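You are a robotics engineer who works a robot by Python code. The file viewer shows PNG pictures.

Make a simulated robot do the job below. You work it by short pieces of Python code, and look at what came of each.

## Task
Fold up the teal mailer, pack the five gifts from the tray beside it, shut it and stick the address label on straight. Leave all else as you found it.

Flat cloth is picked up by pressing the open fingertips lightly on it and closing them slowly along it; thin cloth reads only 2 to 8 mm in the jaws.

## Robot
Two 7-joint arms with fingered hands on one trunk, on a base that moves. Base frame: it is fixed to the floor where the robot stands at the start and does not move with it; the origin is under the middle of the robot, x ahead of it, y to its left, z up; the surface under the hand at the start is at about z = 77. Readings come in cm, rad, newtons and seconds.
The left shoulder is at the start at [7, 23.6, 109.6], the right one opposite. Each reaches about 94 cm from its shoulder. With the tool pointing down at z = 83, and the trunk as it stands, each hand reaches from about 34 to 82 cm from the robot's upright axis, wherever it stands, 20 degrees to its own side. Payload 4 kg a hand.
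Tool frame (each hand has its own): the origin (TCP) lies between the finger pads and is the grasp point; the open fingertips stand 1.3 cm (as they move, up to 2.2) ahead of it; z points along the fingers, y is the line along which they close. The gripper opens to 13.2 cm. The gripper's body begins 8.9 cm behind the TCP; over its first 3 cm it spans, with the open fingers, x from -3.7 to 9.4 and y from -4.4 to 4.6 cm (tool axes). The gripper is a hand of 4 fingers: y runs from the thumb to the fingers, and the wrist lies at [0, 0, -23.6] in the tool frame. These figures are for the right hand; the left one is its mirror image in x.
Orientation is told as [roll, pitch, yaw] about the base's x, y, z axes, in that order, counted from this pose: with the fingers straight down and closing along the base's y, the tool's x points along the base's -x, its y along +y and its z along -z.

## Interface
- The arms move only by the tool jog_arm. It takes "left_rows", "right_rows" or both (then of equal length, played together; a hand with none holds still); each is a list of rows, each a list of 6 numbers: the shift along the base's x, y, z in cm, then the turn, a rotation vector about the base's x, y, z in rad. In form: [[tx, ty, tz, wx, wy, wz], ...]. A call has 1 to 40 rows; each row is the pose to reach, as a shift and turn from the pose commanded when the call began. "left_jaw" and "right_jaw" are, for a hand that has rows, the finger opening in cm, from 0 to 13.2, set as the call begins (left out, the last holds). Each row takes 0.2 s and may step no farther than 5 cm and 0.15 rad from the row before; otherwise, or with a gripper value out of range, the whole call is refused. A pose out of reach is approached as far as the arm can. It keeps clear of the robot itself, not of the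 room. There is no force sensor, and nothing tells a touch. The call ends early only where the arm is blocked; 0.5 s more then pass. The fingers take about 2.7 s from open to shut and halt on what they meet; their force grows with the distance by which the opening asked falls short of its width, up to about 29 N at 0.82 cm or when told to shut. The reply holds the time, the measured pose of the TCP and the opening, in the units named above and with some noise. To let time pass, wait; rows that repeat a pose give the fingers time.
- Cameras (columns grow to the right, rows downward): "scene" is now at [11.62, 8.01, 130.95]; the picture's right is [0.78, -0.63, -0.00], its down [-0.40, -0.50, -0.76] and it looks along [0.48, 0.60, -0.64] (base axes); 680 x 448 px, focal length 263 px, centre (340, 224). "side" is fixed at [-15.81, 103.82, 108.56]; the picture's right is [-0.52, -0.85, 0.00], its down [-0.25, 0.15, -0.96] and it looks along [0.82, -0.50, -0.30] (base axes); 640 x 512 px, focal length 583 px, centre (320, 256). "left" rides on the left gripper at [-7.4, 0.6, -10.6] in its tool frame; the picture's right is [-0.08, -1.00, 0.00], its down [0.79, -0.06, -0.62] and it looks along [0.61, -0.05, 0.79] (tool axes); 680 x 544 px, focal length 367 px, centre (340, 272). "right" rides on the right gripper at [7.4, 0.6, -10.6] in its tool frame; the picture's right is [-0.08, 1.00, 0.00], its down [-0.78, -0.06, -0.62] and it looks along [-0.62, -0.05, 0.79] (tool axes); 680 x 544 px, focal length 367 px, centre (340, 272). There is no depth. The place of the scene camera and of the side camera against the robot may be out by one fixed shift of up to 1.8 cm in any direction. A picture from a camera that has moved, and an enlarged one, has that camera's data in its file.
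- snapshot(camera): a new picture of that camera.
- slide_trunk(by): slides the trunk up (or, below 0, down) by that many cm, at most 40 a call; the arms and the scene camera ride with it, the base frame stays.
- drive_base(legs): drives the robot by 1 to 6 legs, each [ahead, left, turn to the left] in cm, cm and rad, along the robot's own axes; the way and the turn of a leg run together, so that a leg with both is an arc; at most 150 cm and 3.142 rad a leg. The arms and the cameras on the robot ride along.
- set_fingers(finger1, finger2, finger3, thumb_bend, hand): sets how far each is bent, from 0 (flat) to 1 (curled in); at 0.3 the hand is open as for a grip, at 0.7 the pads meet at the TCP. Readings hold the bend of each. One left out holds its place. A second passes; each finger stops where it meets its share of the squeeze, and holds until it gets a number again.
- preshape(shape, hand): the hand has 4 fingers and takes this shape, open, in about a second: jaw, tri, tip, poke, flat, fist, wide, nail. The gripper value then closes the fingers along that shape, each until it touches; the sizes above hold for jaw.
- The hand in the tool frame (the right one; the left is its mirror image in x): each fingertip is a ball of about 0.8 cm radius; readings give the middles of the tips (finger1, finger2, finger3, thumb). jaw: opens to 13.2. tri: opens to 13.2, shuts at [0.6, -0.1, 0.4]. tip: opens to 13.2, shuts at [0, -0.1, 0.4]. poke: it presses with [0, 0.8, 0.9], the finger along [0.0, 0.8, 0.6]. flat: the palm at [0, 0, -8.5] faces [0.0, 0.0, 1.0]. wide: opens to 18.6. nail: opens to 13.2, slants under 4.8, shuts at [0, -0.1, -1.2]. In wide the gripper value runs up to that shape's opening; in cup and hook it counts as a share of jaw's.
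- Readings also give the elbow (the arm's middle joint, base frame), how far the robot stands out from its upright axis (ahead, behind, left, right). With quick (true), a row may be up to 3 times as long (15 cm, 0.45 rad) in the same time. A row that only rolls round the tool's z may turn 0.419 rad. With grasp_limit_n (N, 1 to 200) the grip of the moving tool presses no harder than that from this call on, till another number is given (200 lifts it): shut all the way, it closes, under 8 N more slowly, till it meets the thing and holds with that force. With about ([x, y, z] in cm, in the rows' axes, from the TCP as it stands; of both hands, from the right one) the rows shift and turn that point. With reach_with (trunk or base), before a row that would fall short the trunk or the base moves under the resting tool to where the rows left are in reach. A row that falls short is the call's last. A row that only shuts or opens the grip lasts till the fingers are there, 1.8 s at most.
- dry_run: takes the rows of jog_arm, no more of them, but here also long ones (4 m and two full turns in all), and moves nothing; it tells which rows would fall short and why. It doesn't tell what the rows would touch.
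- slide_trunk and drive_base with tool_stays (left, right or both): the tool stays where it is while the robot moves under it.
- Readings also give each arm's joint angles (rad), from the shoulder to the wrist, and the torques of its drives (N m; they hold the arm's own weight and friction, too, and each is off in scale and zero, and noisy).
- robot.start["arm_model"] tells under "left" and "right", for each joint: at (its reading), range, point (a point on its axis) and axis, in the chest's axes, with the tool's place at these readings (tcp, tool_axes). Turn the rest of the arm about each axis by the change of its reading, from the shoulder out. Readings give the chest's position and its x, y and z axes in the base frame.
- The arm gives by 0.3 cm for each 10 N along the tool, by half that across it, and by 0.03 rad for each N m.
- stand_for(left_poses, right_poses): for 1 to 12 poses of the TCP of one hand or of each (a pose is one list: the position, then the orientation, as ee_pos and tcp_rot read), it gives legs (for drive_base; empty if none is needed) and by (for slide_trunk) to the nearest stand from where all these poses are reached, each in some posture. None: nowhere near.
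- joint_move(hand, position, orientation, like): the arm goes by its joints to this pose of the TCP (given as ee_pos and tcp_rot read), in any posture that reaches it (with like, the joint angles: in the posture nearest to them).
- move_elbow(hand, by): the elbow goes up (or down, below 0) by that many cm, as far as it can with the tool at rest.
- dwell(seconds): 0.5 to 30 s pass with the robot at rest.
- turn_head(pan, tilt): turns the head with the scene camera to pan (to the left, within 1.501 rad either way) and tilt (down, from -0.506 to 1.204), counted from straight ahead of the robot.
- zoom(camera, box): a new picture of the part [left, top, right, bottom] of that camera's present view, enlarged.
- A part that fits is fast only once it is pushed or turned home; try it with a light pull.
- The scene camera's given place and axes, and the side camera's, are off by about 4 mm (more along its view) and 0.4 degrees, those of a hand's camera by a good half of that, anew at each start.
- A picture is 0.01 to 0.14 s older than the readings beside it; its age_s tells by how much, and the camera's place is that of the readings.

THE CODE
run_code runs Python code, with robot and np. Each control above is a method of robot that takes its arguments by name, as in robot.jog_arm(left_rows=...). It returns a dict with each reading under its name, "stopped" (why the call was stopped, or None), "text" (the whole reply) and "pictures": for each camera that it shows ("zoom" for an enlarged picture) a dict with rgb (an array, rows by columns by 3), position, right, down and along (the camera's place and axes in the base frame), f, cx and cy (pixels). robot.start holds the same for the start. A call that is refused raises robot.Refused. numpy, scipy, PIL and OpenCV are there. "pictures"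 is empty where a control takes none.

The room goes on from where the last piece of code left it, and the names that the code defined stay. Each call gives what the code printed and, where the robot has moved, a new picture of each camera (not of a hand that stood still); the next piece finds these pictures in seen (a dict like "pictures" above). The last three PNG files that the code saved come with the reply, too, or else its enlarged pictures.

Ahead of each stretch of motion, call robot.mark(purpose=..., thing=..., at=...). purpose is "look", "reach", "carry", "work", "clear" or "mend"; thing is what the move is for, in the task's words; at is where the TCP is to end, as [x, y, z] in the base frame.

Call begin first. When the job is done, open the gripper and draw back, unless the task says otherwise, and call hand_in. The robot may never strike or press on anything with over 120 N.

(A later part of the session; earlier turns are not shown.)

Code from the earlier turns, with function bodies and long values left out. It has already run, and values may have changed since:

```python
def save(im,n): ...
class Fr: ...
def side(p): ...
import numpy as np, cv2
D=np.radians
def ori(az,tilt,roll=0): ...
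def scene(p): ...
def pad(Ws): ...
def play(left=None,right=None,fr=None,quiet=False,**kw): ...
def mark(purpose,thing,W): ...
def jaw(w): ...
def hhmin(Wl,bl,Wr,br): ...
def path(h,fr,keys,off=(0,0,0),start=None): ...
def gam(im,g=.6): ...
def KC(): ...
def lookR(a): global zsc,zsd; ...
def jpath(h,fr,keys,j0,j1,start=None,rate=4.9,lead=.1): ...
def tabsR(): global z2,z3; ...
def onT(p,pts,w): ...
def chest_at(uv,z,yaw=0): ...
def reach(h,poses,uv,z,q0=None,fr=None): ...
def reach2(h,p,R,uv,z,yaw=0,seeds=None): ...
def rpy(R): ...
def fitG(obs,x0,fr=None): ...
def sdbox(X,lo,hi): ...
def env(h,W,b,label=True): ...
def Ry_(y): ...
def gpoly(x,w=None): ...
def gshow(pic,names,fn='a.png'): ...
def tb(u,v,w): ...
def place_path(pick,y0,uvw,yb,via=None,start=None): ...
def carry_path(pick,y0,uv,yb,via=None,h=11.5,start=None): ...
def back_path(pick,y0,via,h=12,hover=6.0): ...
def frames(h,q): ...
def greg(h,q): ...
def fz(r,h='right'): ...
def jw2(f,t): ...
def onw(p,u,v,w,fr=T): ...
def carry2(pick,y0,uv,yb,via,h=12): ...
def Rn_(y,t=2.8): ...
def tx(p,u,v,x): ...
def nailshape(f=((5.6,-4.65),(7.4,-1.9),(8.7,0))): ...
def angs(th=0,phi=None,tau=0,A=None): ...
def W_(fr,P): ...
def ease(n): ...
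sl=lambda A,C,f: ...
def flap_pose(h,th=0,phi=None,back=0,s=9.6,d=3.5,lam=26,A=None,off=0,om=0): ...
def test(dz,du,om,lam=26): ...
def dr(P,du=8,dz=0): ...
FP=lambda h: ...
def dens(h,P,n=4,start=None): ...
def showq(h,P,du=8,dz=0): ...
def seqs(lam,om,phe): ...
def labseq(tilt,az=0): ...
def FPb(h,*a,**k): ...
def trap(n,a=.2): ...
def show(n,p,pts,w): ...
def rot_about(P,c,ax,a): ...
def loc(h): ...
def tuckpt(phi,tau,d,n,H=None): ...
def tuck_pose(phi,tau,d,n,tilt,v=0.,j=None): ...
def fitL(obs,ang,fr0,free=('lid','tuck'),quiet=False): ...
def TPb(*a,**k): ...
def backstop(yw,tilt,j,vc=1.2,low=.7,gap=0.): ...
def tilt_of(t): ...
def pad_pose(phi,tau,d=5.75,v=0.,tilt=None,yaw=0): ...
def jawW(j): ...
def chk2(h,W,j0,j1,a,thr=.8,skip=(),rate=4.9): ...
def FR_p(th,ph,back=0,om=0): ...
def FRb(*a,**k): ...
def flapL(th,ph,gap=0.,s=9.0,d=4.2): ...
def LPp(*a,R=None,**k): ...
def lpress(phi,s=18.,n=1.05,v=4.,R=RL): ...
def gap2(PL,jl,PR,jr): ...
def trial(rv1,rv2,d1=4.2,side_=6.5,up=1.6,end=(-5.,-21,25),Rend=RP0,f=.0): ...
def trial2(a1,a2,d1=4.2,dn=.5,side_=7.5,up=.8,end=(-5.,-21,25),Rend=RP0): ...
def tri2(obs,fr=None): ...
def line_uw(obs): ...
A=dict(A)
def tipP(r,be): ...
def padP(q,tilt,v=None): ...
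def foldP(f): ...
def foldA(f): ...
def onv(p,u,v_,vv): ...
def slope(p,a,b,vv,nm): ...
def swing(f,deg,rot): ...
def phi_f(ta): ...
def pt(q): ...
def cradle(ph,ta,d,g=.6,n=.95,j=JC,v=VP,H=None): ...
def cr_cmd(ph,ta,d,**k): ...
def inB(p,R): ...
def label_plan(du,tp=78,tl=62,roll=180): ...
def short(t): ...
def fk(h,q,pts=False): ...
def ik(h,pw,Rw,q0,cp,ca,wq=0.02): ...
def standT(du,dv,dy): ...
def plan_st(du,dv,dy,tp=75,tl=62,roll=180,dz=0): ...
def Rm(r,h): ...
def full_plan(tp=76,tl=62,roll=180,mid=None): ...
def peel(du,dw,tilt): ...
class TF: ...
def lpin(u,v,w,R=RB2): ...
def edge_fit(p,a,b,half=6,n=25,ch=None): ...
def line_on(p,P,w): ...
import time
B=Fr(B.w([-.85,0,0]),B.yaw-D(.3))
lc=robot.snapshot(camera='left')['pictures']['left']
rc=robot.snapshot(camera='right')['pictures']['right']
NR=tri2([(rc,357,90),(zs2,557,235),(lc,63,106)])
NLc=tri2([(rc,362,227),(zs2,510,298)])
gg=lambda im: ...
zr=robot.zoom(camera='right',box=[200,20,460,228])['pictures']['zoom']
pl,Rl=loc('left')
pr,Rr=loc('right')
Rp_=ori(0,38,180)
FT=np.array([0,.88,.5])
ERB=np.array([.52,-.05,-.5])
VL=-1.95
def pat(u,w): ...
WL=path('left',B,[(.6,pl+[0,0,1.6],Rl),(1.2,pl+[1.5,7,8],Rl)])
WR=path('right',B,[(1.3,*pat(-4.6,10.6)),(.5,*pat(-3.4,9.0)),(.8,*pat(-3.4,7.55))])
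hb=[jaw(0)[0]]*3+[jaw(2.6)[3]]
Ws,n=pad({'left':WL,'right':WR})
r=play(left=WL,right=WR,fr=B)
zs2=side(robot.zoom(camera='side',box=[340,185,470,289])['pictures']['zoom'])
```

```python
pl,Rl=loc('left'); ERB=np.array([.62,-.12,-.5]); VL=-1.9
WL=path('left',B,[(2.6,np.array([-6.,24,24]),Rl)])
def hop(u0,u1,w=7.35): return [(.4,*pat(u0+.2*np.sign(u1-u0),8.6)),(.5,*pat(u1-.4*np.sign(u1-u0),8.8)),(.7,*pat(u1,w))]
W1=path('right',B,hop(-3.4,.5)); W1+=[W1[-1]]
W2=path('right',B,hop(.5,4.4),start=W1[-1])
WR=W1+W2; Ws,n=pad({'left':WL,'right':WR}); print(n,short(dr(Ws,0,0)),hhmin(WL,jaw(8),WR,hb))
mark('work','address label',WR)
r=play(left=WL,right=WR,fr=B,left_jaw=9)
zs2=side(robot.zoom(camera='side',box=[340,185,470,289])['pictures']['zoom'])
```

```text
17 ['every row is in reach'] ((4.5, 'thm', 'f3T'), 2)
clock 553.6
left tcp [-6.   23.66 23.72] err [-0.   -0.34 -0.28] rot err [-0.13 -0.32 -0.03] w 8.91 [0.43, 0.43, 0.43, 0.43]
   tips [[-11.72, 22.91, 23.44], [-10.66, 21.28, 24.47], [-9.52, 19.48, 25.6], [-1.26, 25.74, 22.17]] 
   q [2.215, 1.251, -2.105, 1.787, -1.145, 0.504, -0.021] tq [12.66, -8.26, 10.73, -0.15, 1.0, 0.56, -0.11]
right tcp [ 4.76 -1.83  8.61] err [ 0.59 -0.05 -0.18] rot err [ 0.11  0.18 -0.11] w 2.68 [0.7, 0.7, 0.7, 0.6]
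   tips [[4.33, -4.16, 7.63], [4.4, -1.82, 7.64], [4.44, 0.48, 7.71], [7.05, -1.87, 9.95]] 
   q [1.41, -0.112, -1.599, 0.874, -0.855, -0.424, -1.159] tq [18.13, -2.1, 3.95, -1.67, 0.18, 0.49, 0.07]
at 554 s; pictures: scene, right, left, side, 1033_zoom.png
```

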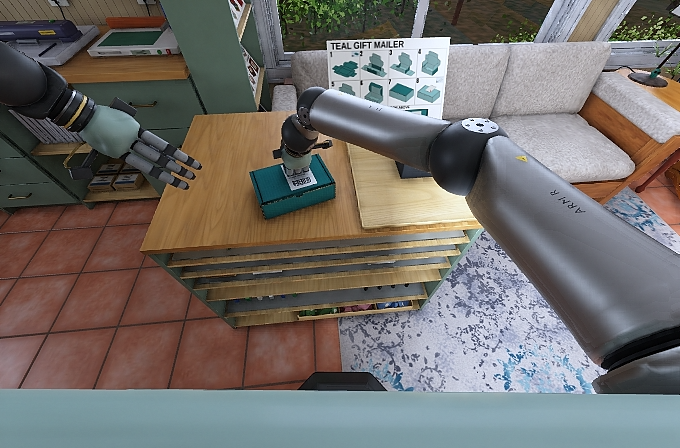

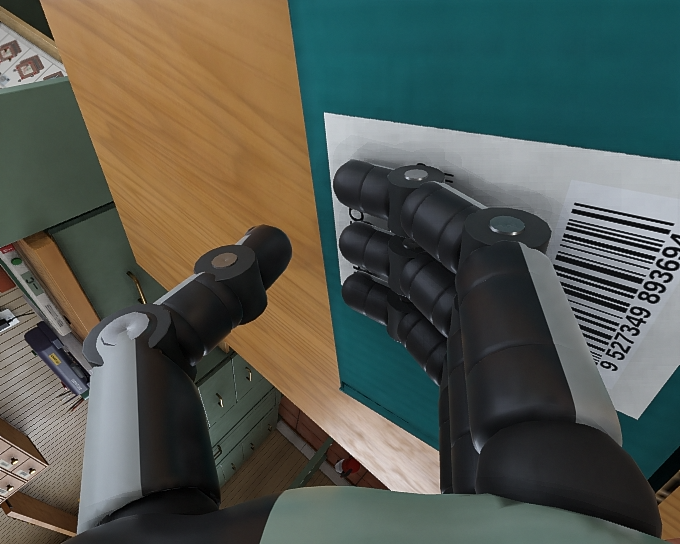

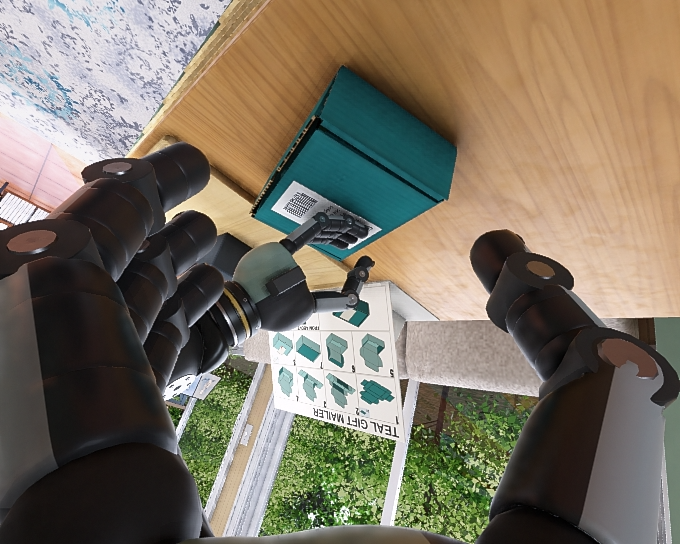

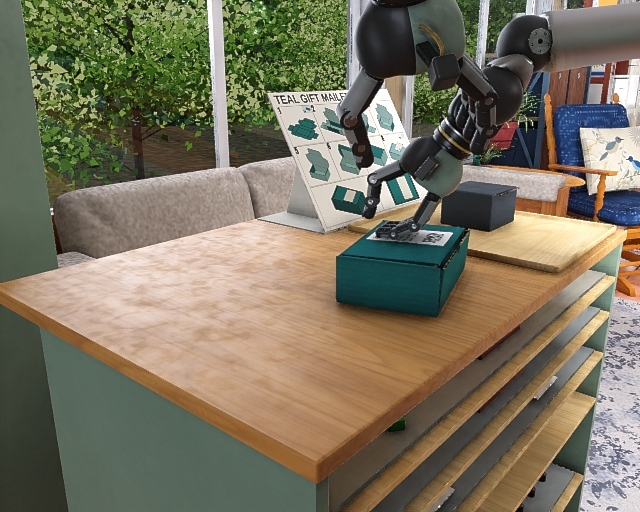

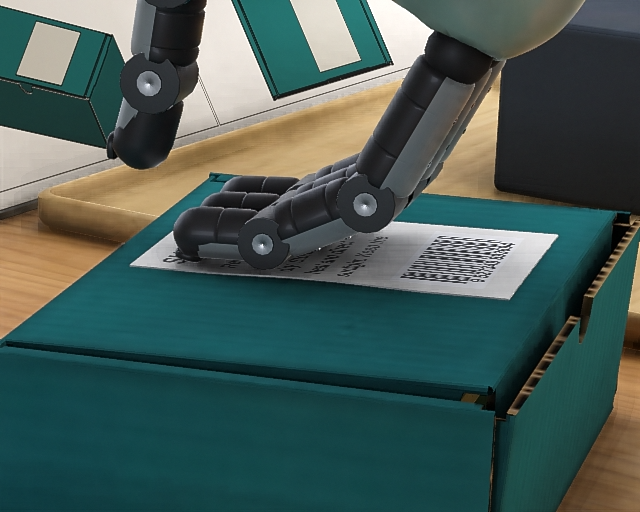

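```python
za=side(robot.zoom(camera='side',box=[400,215,460,263])['pictures']['zoom'])
zb=side(robot.zoom(camera='side',box=[360,212,420,260])['pictures']['zoom'])
zr=robot.zoom(camera='right',box=[280,90,680,440])['pictures']['zoom']
save(gam(za['rgb'],.7),'o1.png'); save(gam(zb['rgb'],.7),'o2.png'); save(gam(zr['rgb'],.7),'o3.png')
```

```text
at 554 s; pictures: o1.png, o2.png, o3.png
```

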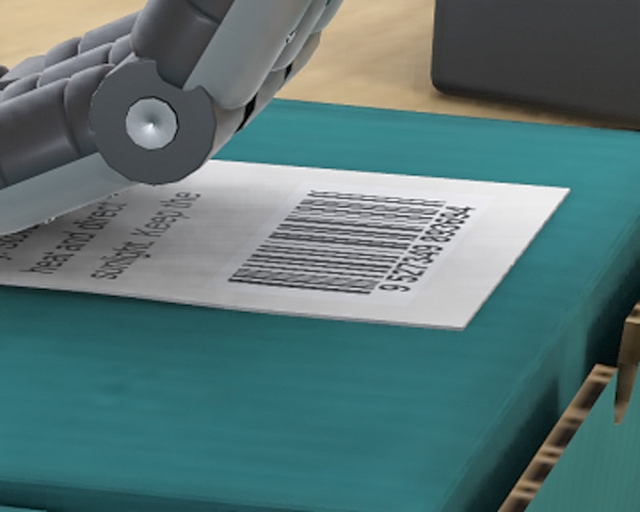

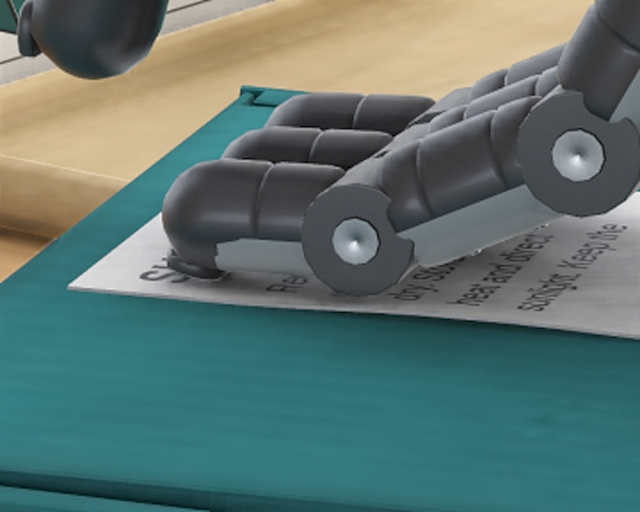

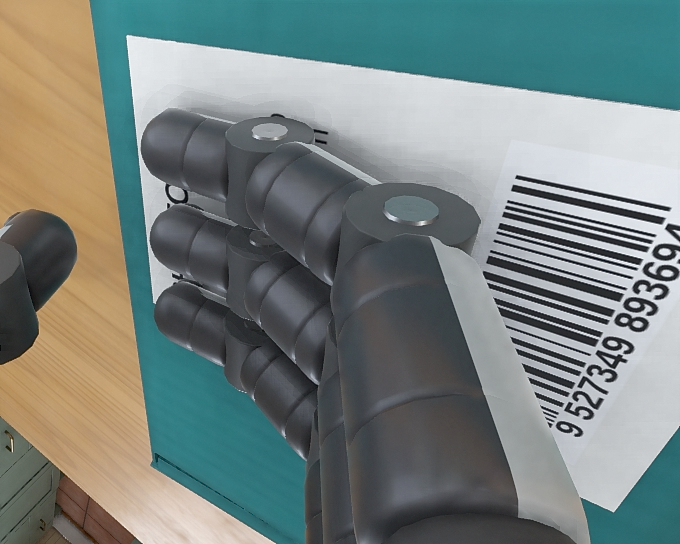

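```python
pr,Rr=loc('right'); VL=-1.8
def hop2(u0,u1,w): return [(.5,*pat(u0-.2,8.5)),(.4,*pat(u1+.4,8.7)),(.8,*pat(u1,w))]
Wa=W_(B,[(pr+[0,0,-d],Rr) for d in (.15,.33,.42,.42)])
Wb=path('right',B,hop2(4.4,1.3,7.0),start=Wa[-1]); Wb+=[Wb[-1]]*2
Wc=path('right',B,hop2(1.3,-2.5,7.12),start=Wb[-1]); Wc+=[Wc[-1]]
WR=Wa+Wb+Wc; print(len(WR),short(dr({'right':WR},0,0)))
mark('work','address label',WR)
r=play(right=WR,fr=B)
za=side(robot.zoom(camera='side',box=[355,205,465,293])['pictures']['zoom'])
```

```text
25 ['every row is in reach']
clock 559.0
right tcp [-1.88 -1.71  8.76] err [ 0.85 -0.03  0.2 ] rot err [ 0.11  0.01 -0.34] w 2.72 [0.69, 0.69, 0.69, 0.6]
   tips [[-2.32, -4.05, 7.78], [-2.24, -1.71, 7.79], [-2.3, 0.57, 7.77], [0.4, -1.77, 10.11]] 
   q [1.389, 0.072, -1.576, 1.29, -0.953, -0.599, -0.97] tq [13.74, -1.89, 3.07, -0.84, -0.93, 1.04, 0.1]
at 559 s; pictures: scene, right, side, 1040_zoom.png
```

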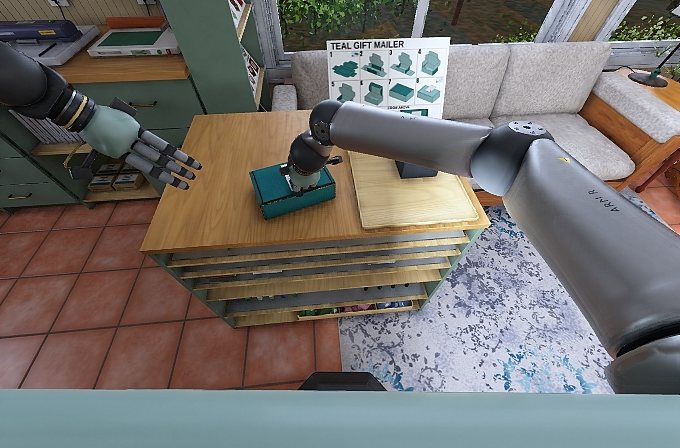

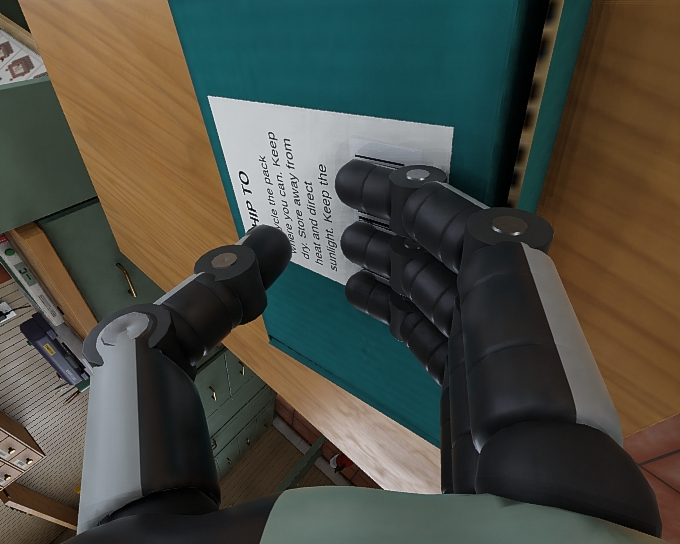

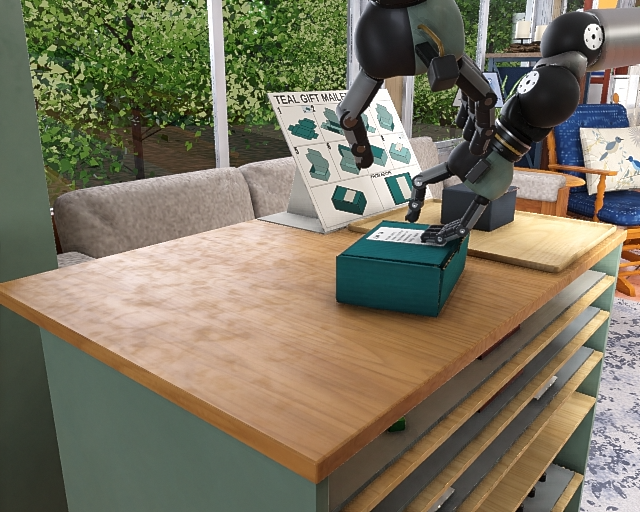

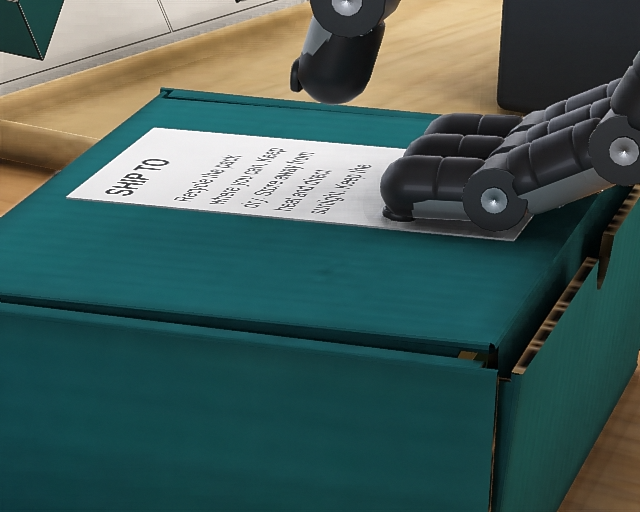

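```python
pr,Rr=loc('right')
W0=W_(B,[(pr+[0,0,.9],Rr),(pr+[-.1,0,2.4],Rr)])
WR=W0+path('right',B,[(.5,pr+[-2,-1.2,7],Rr),(2.0,np.array([-19.,-20,25]),ori(-12,30,180))],start=W0[-1])
print(len(WR),short(dr({'right':WR},0,0)),[B.l(p).round(1).tolist() for p,R in WR[:6]])
chk2('right',[(p+B.R@ERB,R) for p,R in WR[1:]],0,9,angs(92,.5,90,A),.5)
```

```text
15 ['every row is in reach'] [[-2.7, -1.7, 9.5], [-2.8, -1.7, 11.0], [-3.3, -1.9, 12.3], [-4.3, -2.5, 14.7], [-5.2, -3.4, 16.2], [-6.5, -4.8, 17.6]]
at 559 s; pictures: scene, side
```

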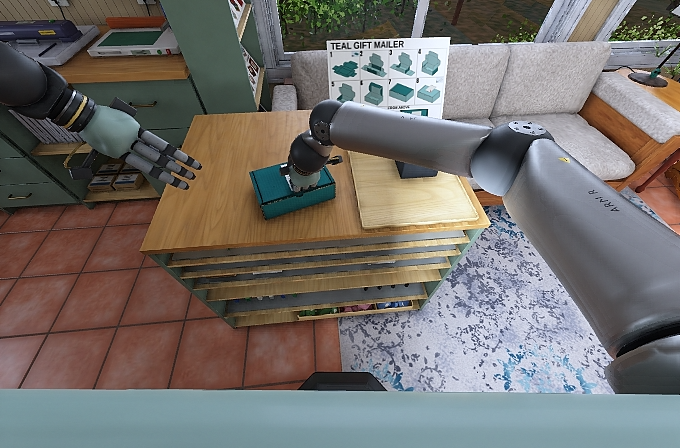

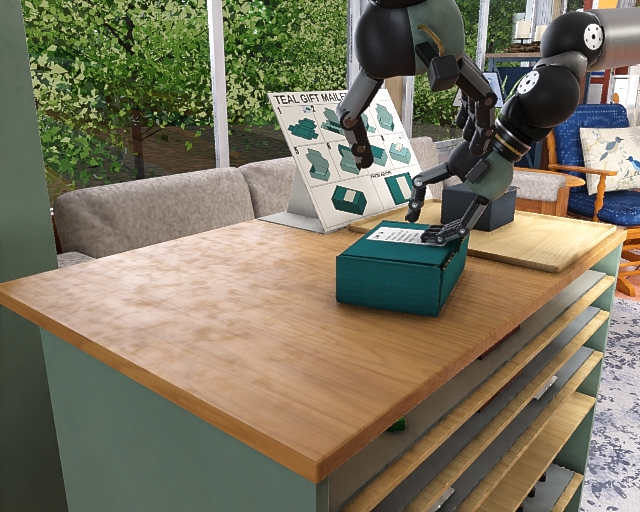

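```python
mark('clear','address label',WR)
r=play(right=WR,fr=B,right_jaw=9)
time.sleep(1)
za=side(robot.zoom(camera='side',box=[325,200,480,324])['pictures']['zoom'])
zc=scene(robot.zoom(camera='scene',box=[240,145,350,225])['pictures']['zoom'])
zl=robot.zoom(camera='left',box=[220,50,490,266])['pictures']['zoom']
```

```text
clock 562.3
right tcp [-18.65 -20.13  24.54] err [ 0.35 -0.13 -0.46] rot err [ 0.18 -0.24 -0.14] w 9.02 [0.43, 0.43, 0.43, 0.43]
   tips [[-23.29, -21.48, 21.44], [-22.87, -19.22, 21.43], [-22.27, -16.99, 21.39], [-13.8, -21.13, 26.99]] 
   q [1.993, 0.611, -1.813, 1.972, -1.216, -0.157, -0.407] tq [16.54, -1.5, 7.57, -4.8, -0.02, -0.08, 0.06]
at 562 s; pictures: scene, right, side, 1045_zoom.png, 1046_zoom.png, 1047_zoom.png
```

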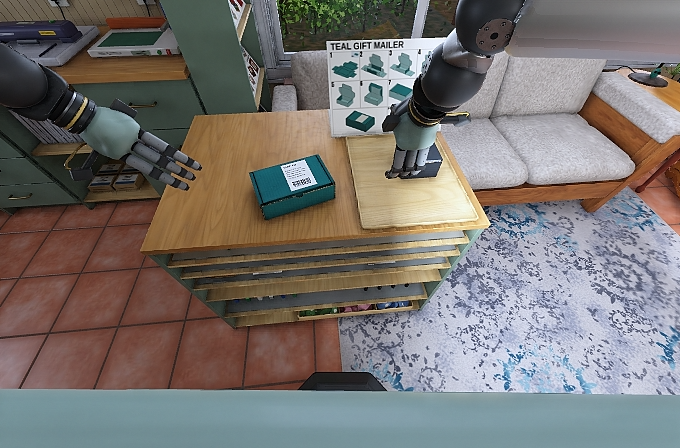

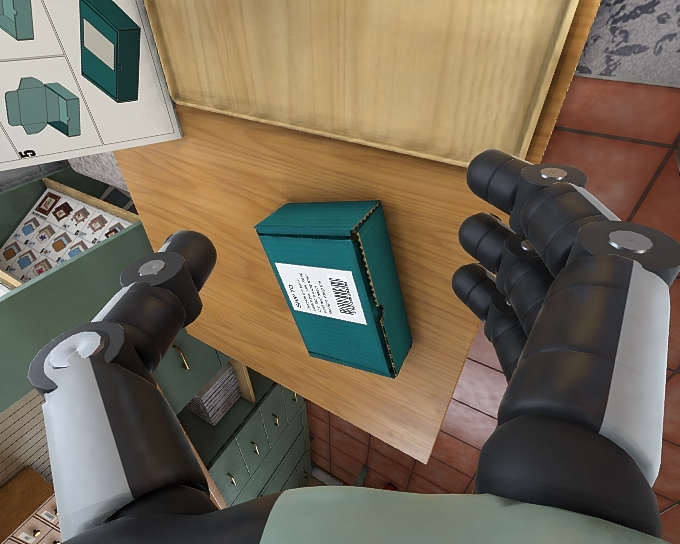

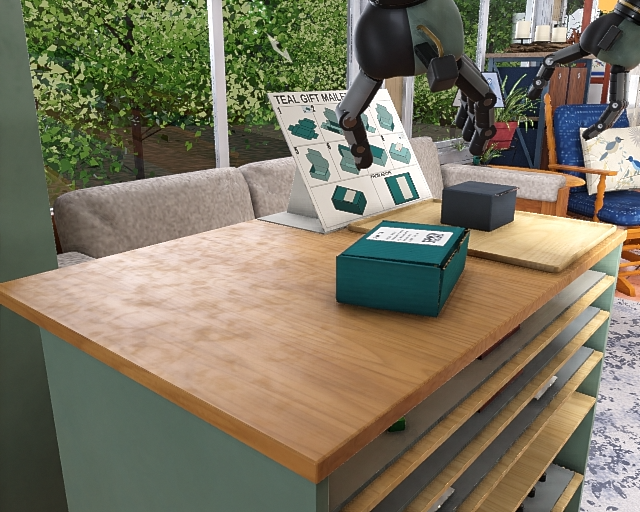

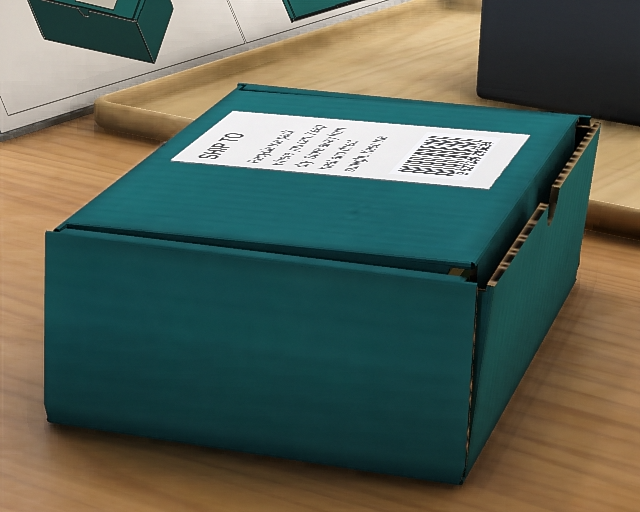

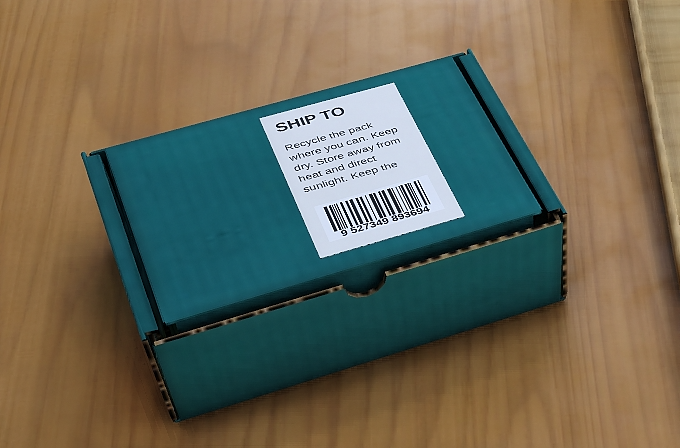

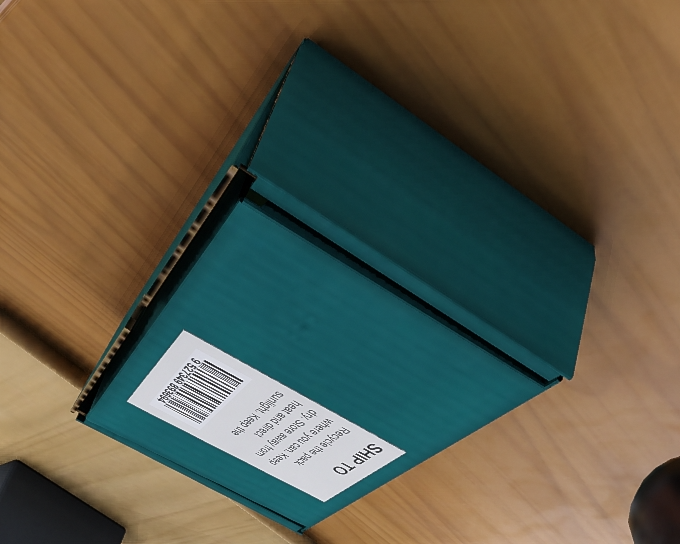

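```python
W_l=6.9
print('label far',line_on(zc,edge_fit(zc,(266,117),(388,85),half=5),W_l),'near',line_on(zc,edge_fit(zc,(326,256),(458,218),half=5),W_l))
print('label left',line_on(zc,edge_fit(zc,(263,124),(317,251),half=5),W_l),'right',line_on(zc,edge_fit(zc,(397,89),(461,210),half=5),W_l))
print('hinge',line_on(zc,edge_fit(zc,(110,148),(445,57),half=5),W_l))
print('lid left edge',line_on(zc,edge_fit(zc,(109,160),(163,315),half=4,ch=gg),W_l),'lid right edge',line_on(zc,edge_fit(zc,(456,63),(537,205),half=4,ch=gg),W_l))
print('lid front-left corner',tri2([(za,473,266),(zl,243,200),(zc,167,323)]),'hinge-left',tri2([(za,66,225),(zl,548,387),(zc,105,150)]))
print('label corners',[tri2(o)[0].tolist() for o in ([(za,171,160),(zl,406,452),(zc,260,118)],[(za,231,112),(zl,322,501),(zc,394,83)],[(za,531,135),(zl,128,403),(zc,465,216)],[(za,489,189),(zl,184,331),(zc,321,258)])])
z9=robot.zoom(camera='side',box=[340,170,630,290]); z8=robot.zoom(camera='scene',box=[325,110,505,240])
```

```text
label far (array([ 6.27, -2.33]), -0.27, 0.008) near (array([-4.87, -2.32]), -0.27, 0.018)
label left (array([0.57, 1.51]), -0.18, 0.007) right (array([ 0.48, -6.13]), 0.01, 0.007)
hinge (array([7.17, 0.11]), -0.0, 0.012)
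lid left edge (array([0.16, 9.69]), -0.18, 0.009) lid right edge (array([ 0.25, -9.89]), 0.49, 0.012)
lid front-left corner (array([-6.18,  9.57,  6.88]), [0.14, 0.11, 0.09]) hinge-left (array([7.3 , 9.7 , 6.64]), [0.24, 0.27, 0.07])
label corners [[6.34, 1.44, 6.82], [6.29, -6.19, 6.8], [-5.11, -6.12, 7.09], [-5.09, 1.49, 7.07]]
at 562 s; pictures: 1049_zoom.png, 1050_zoom.png
```

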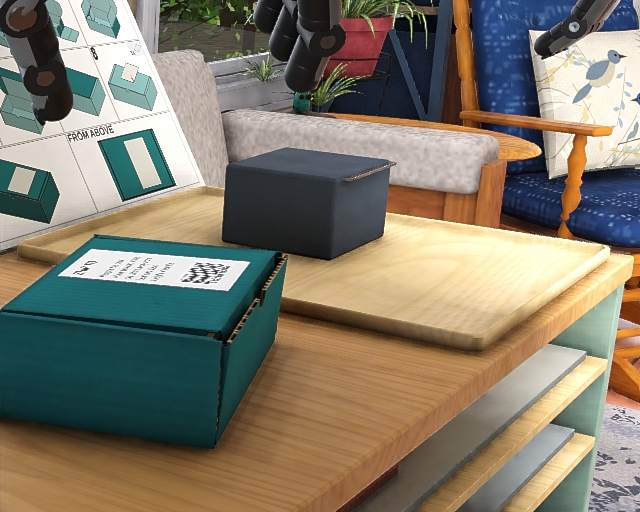

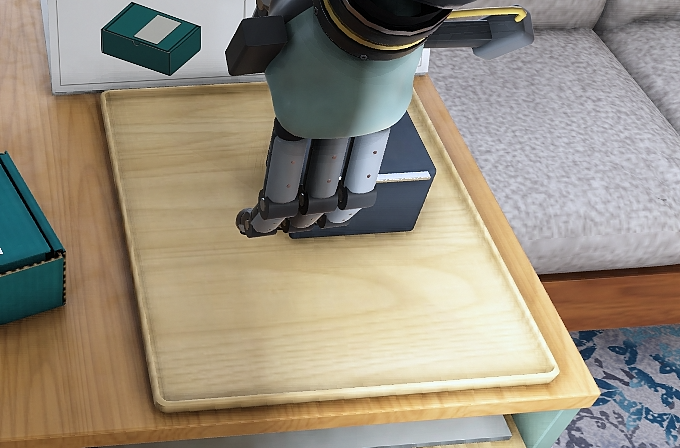

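Request:
hand_in()

```text
Handed in.
```

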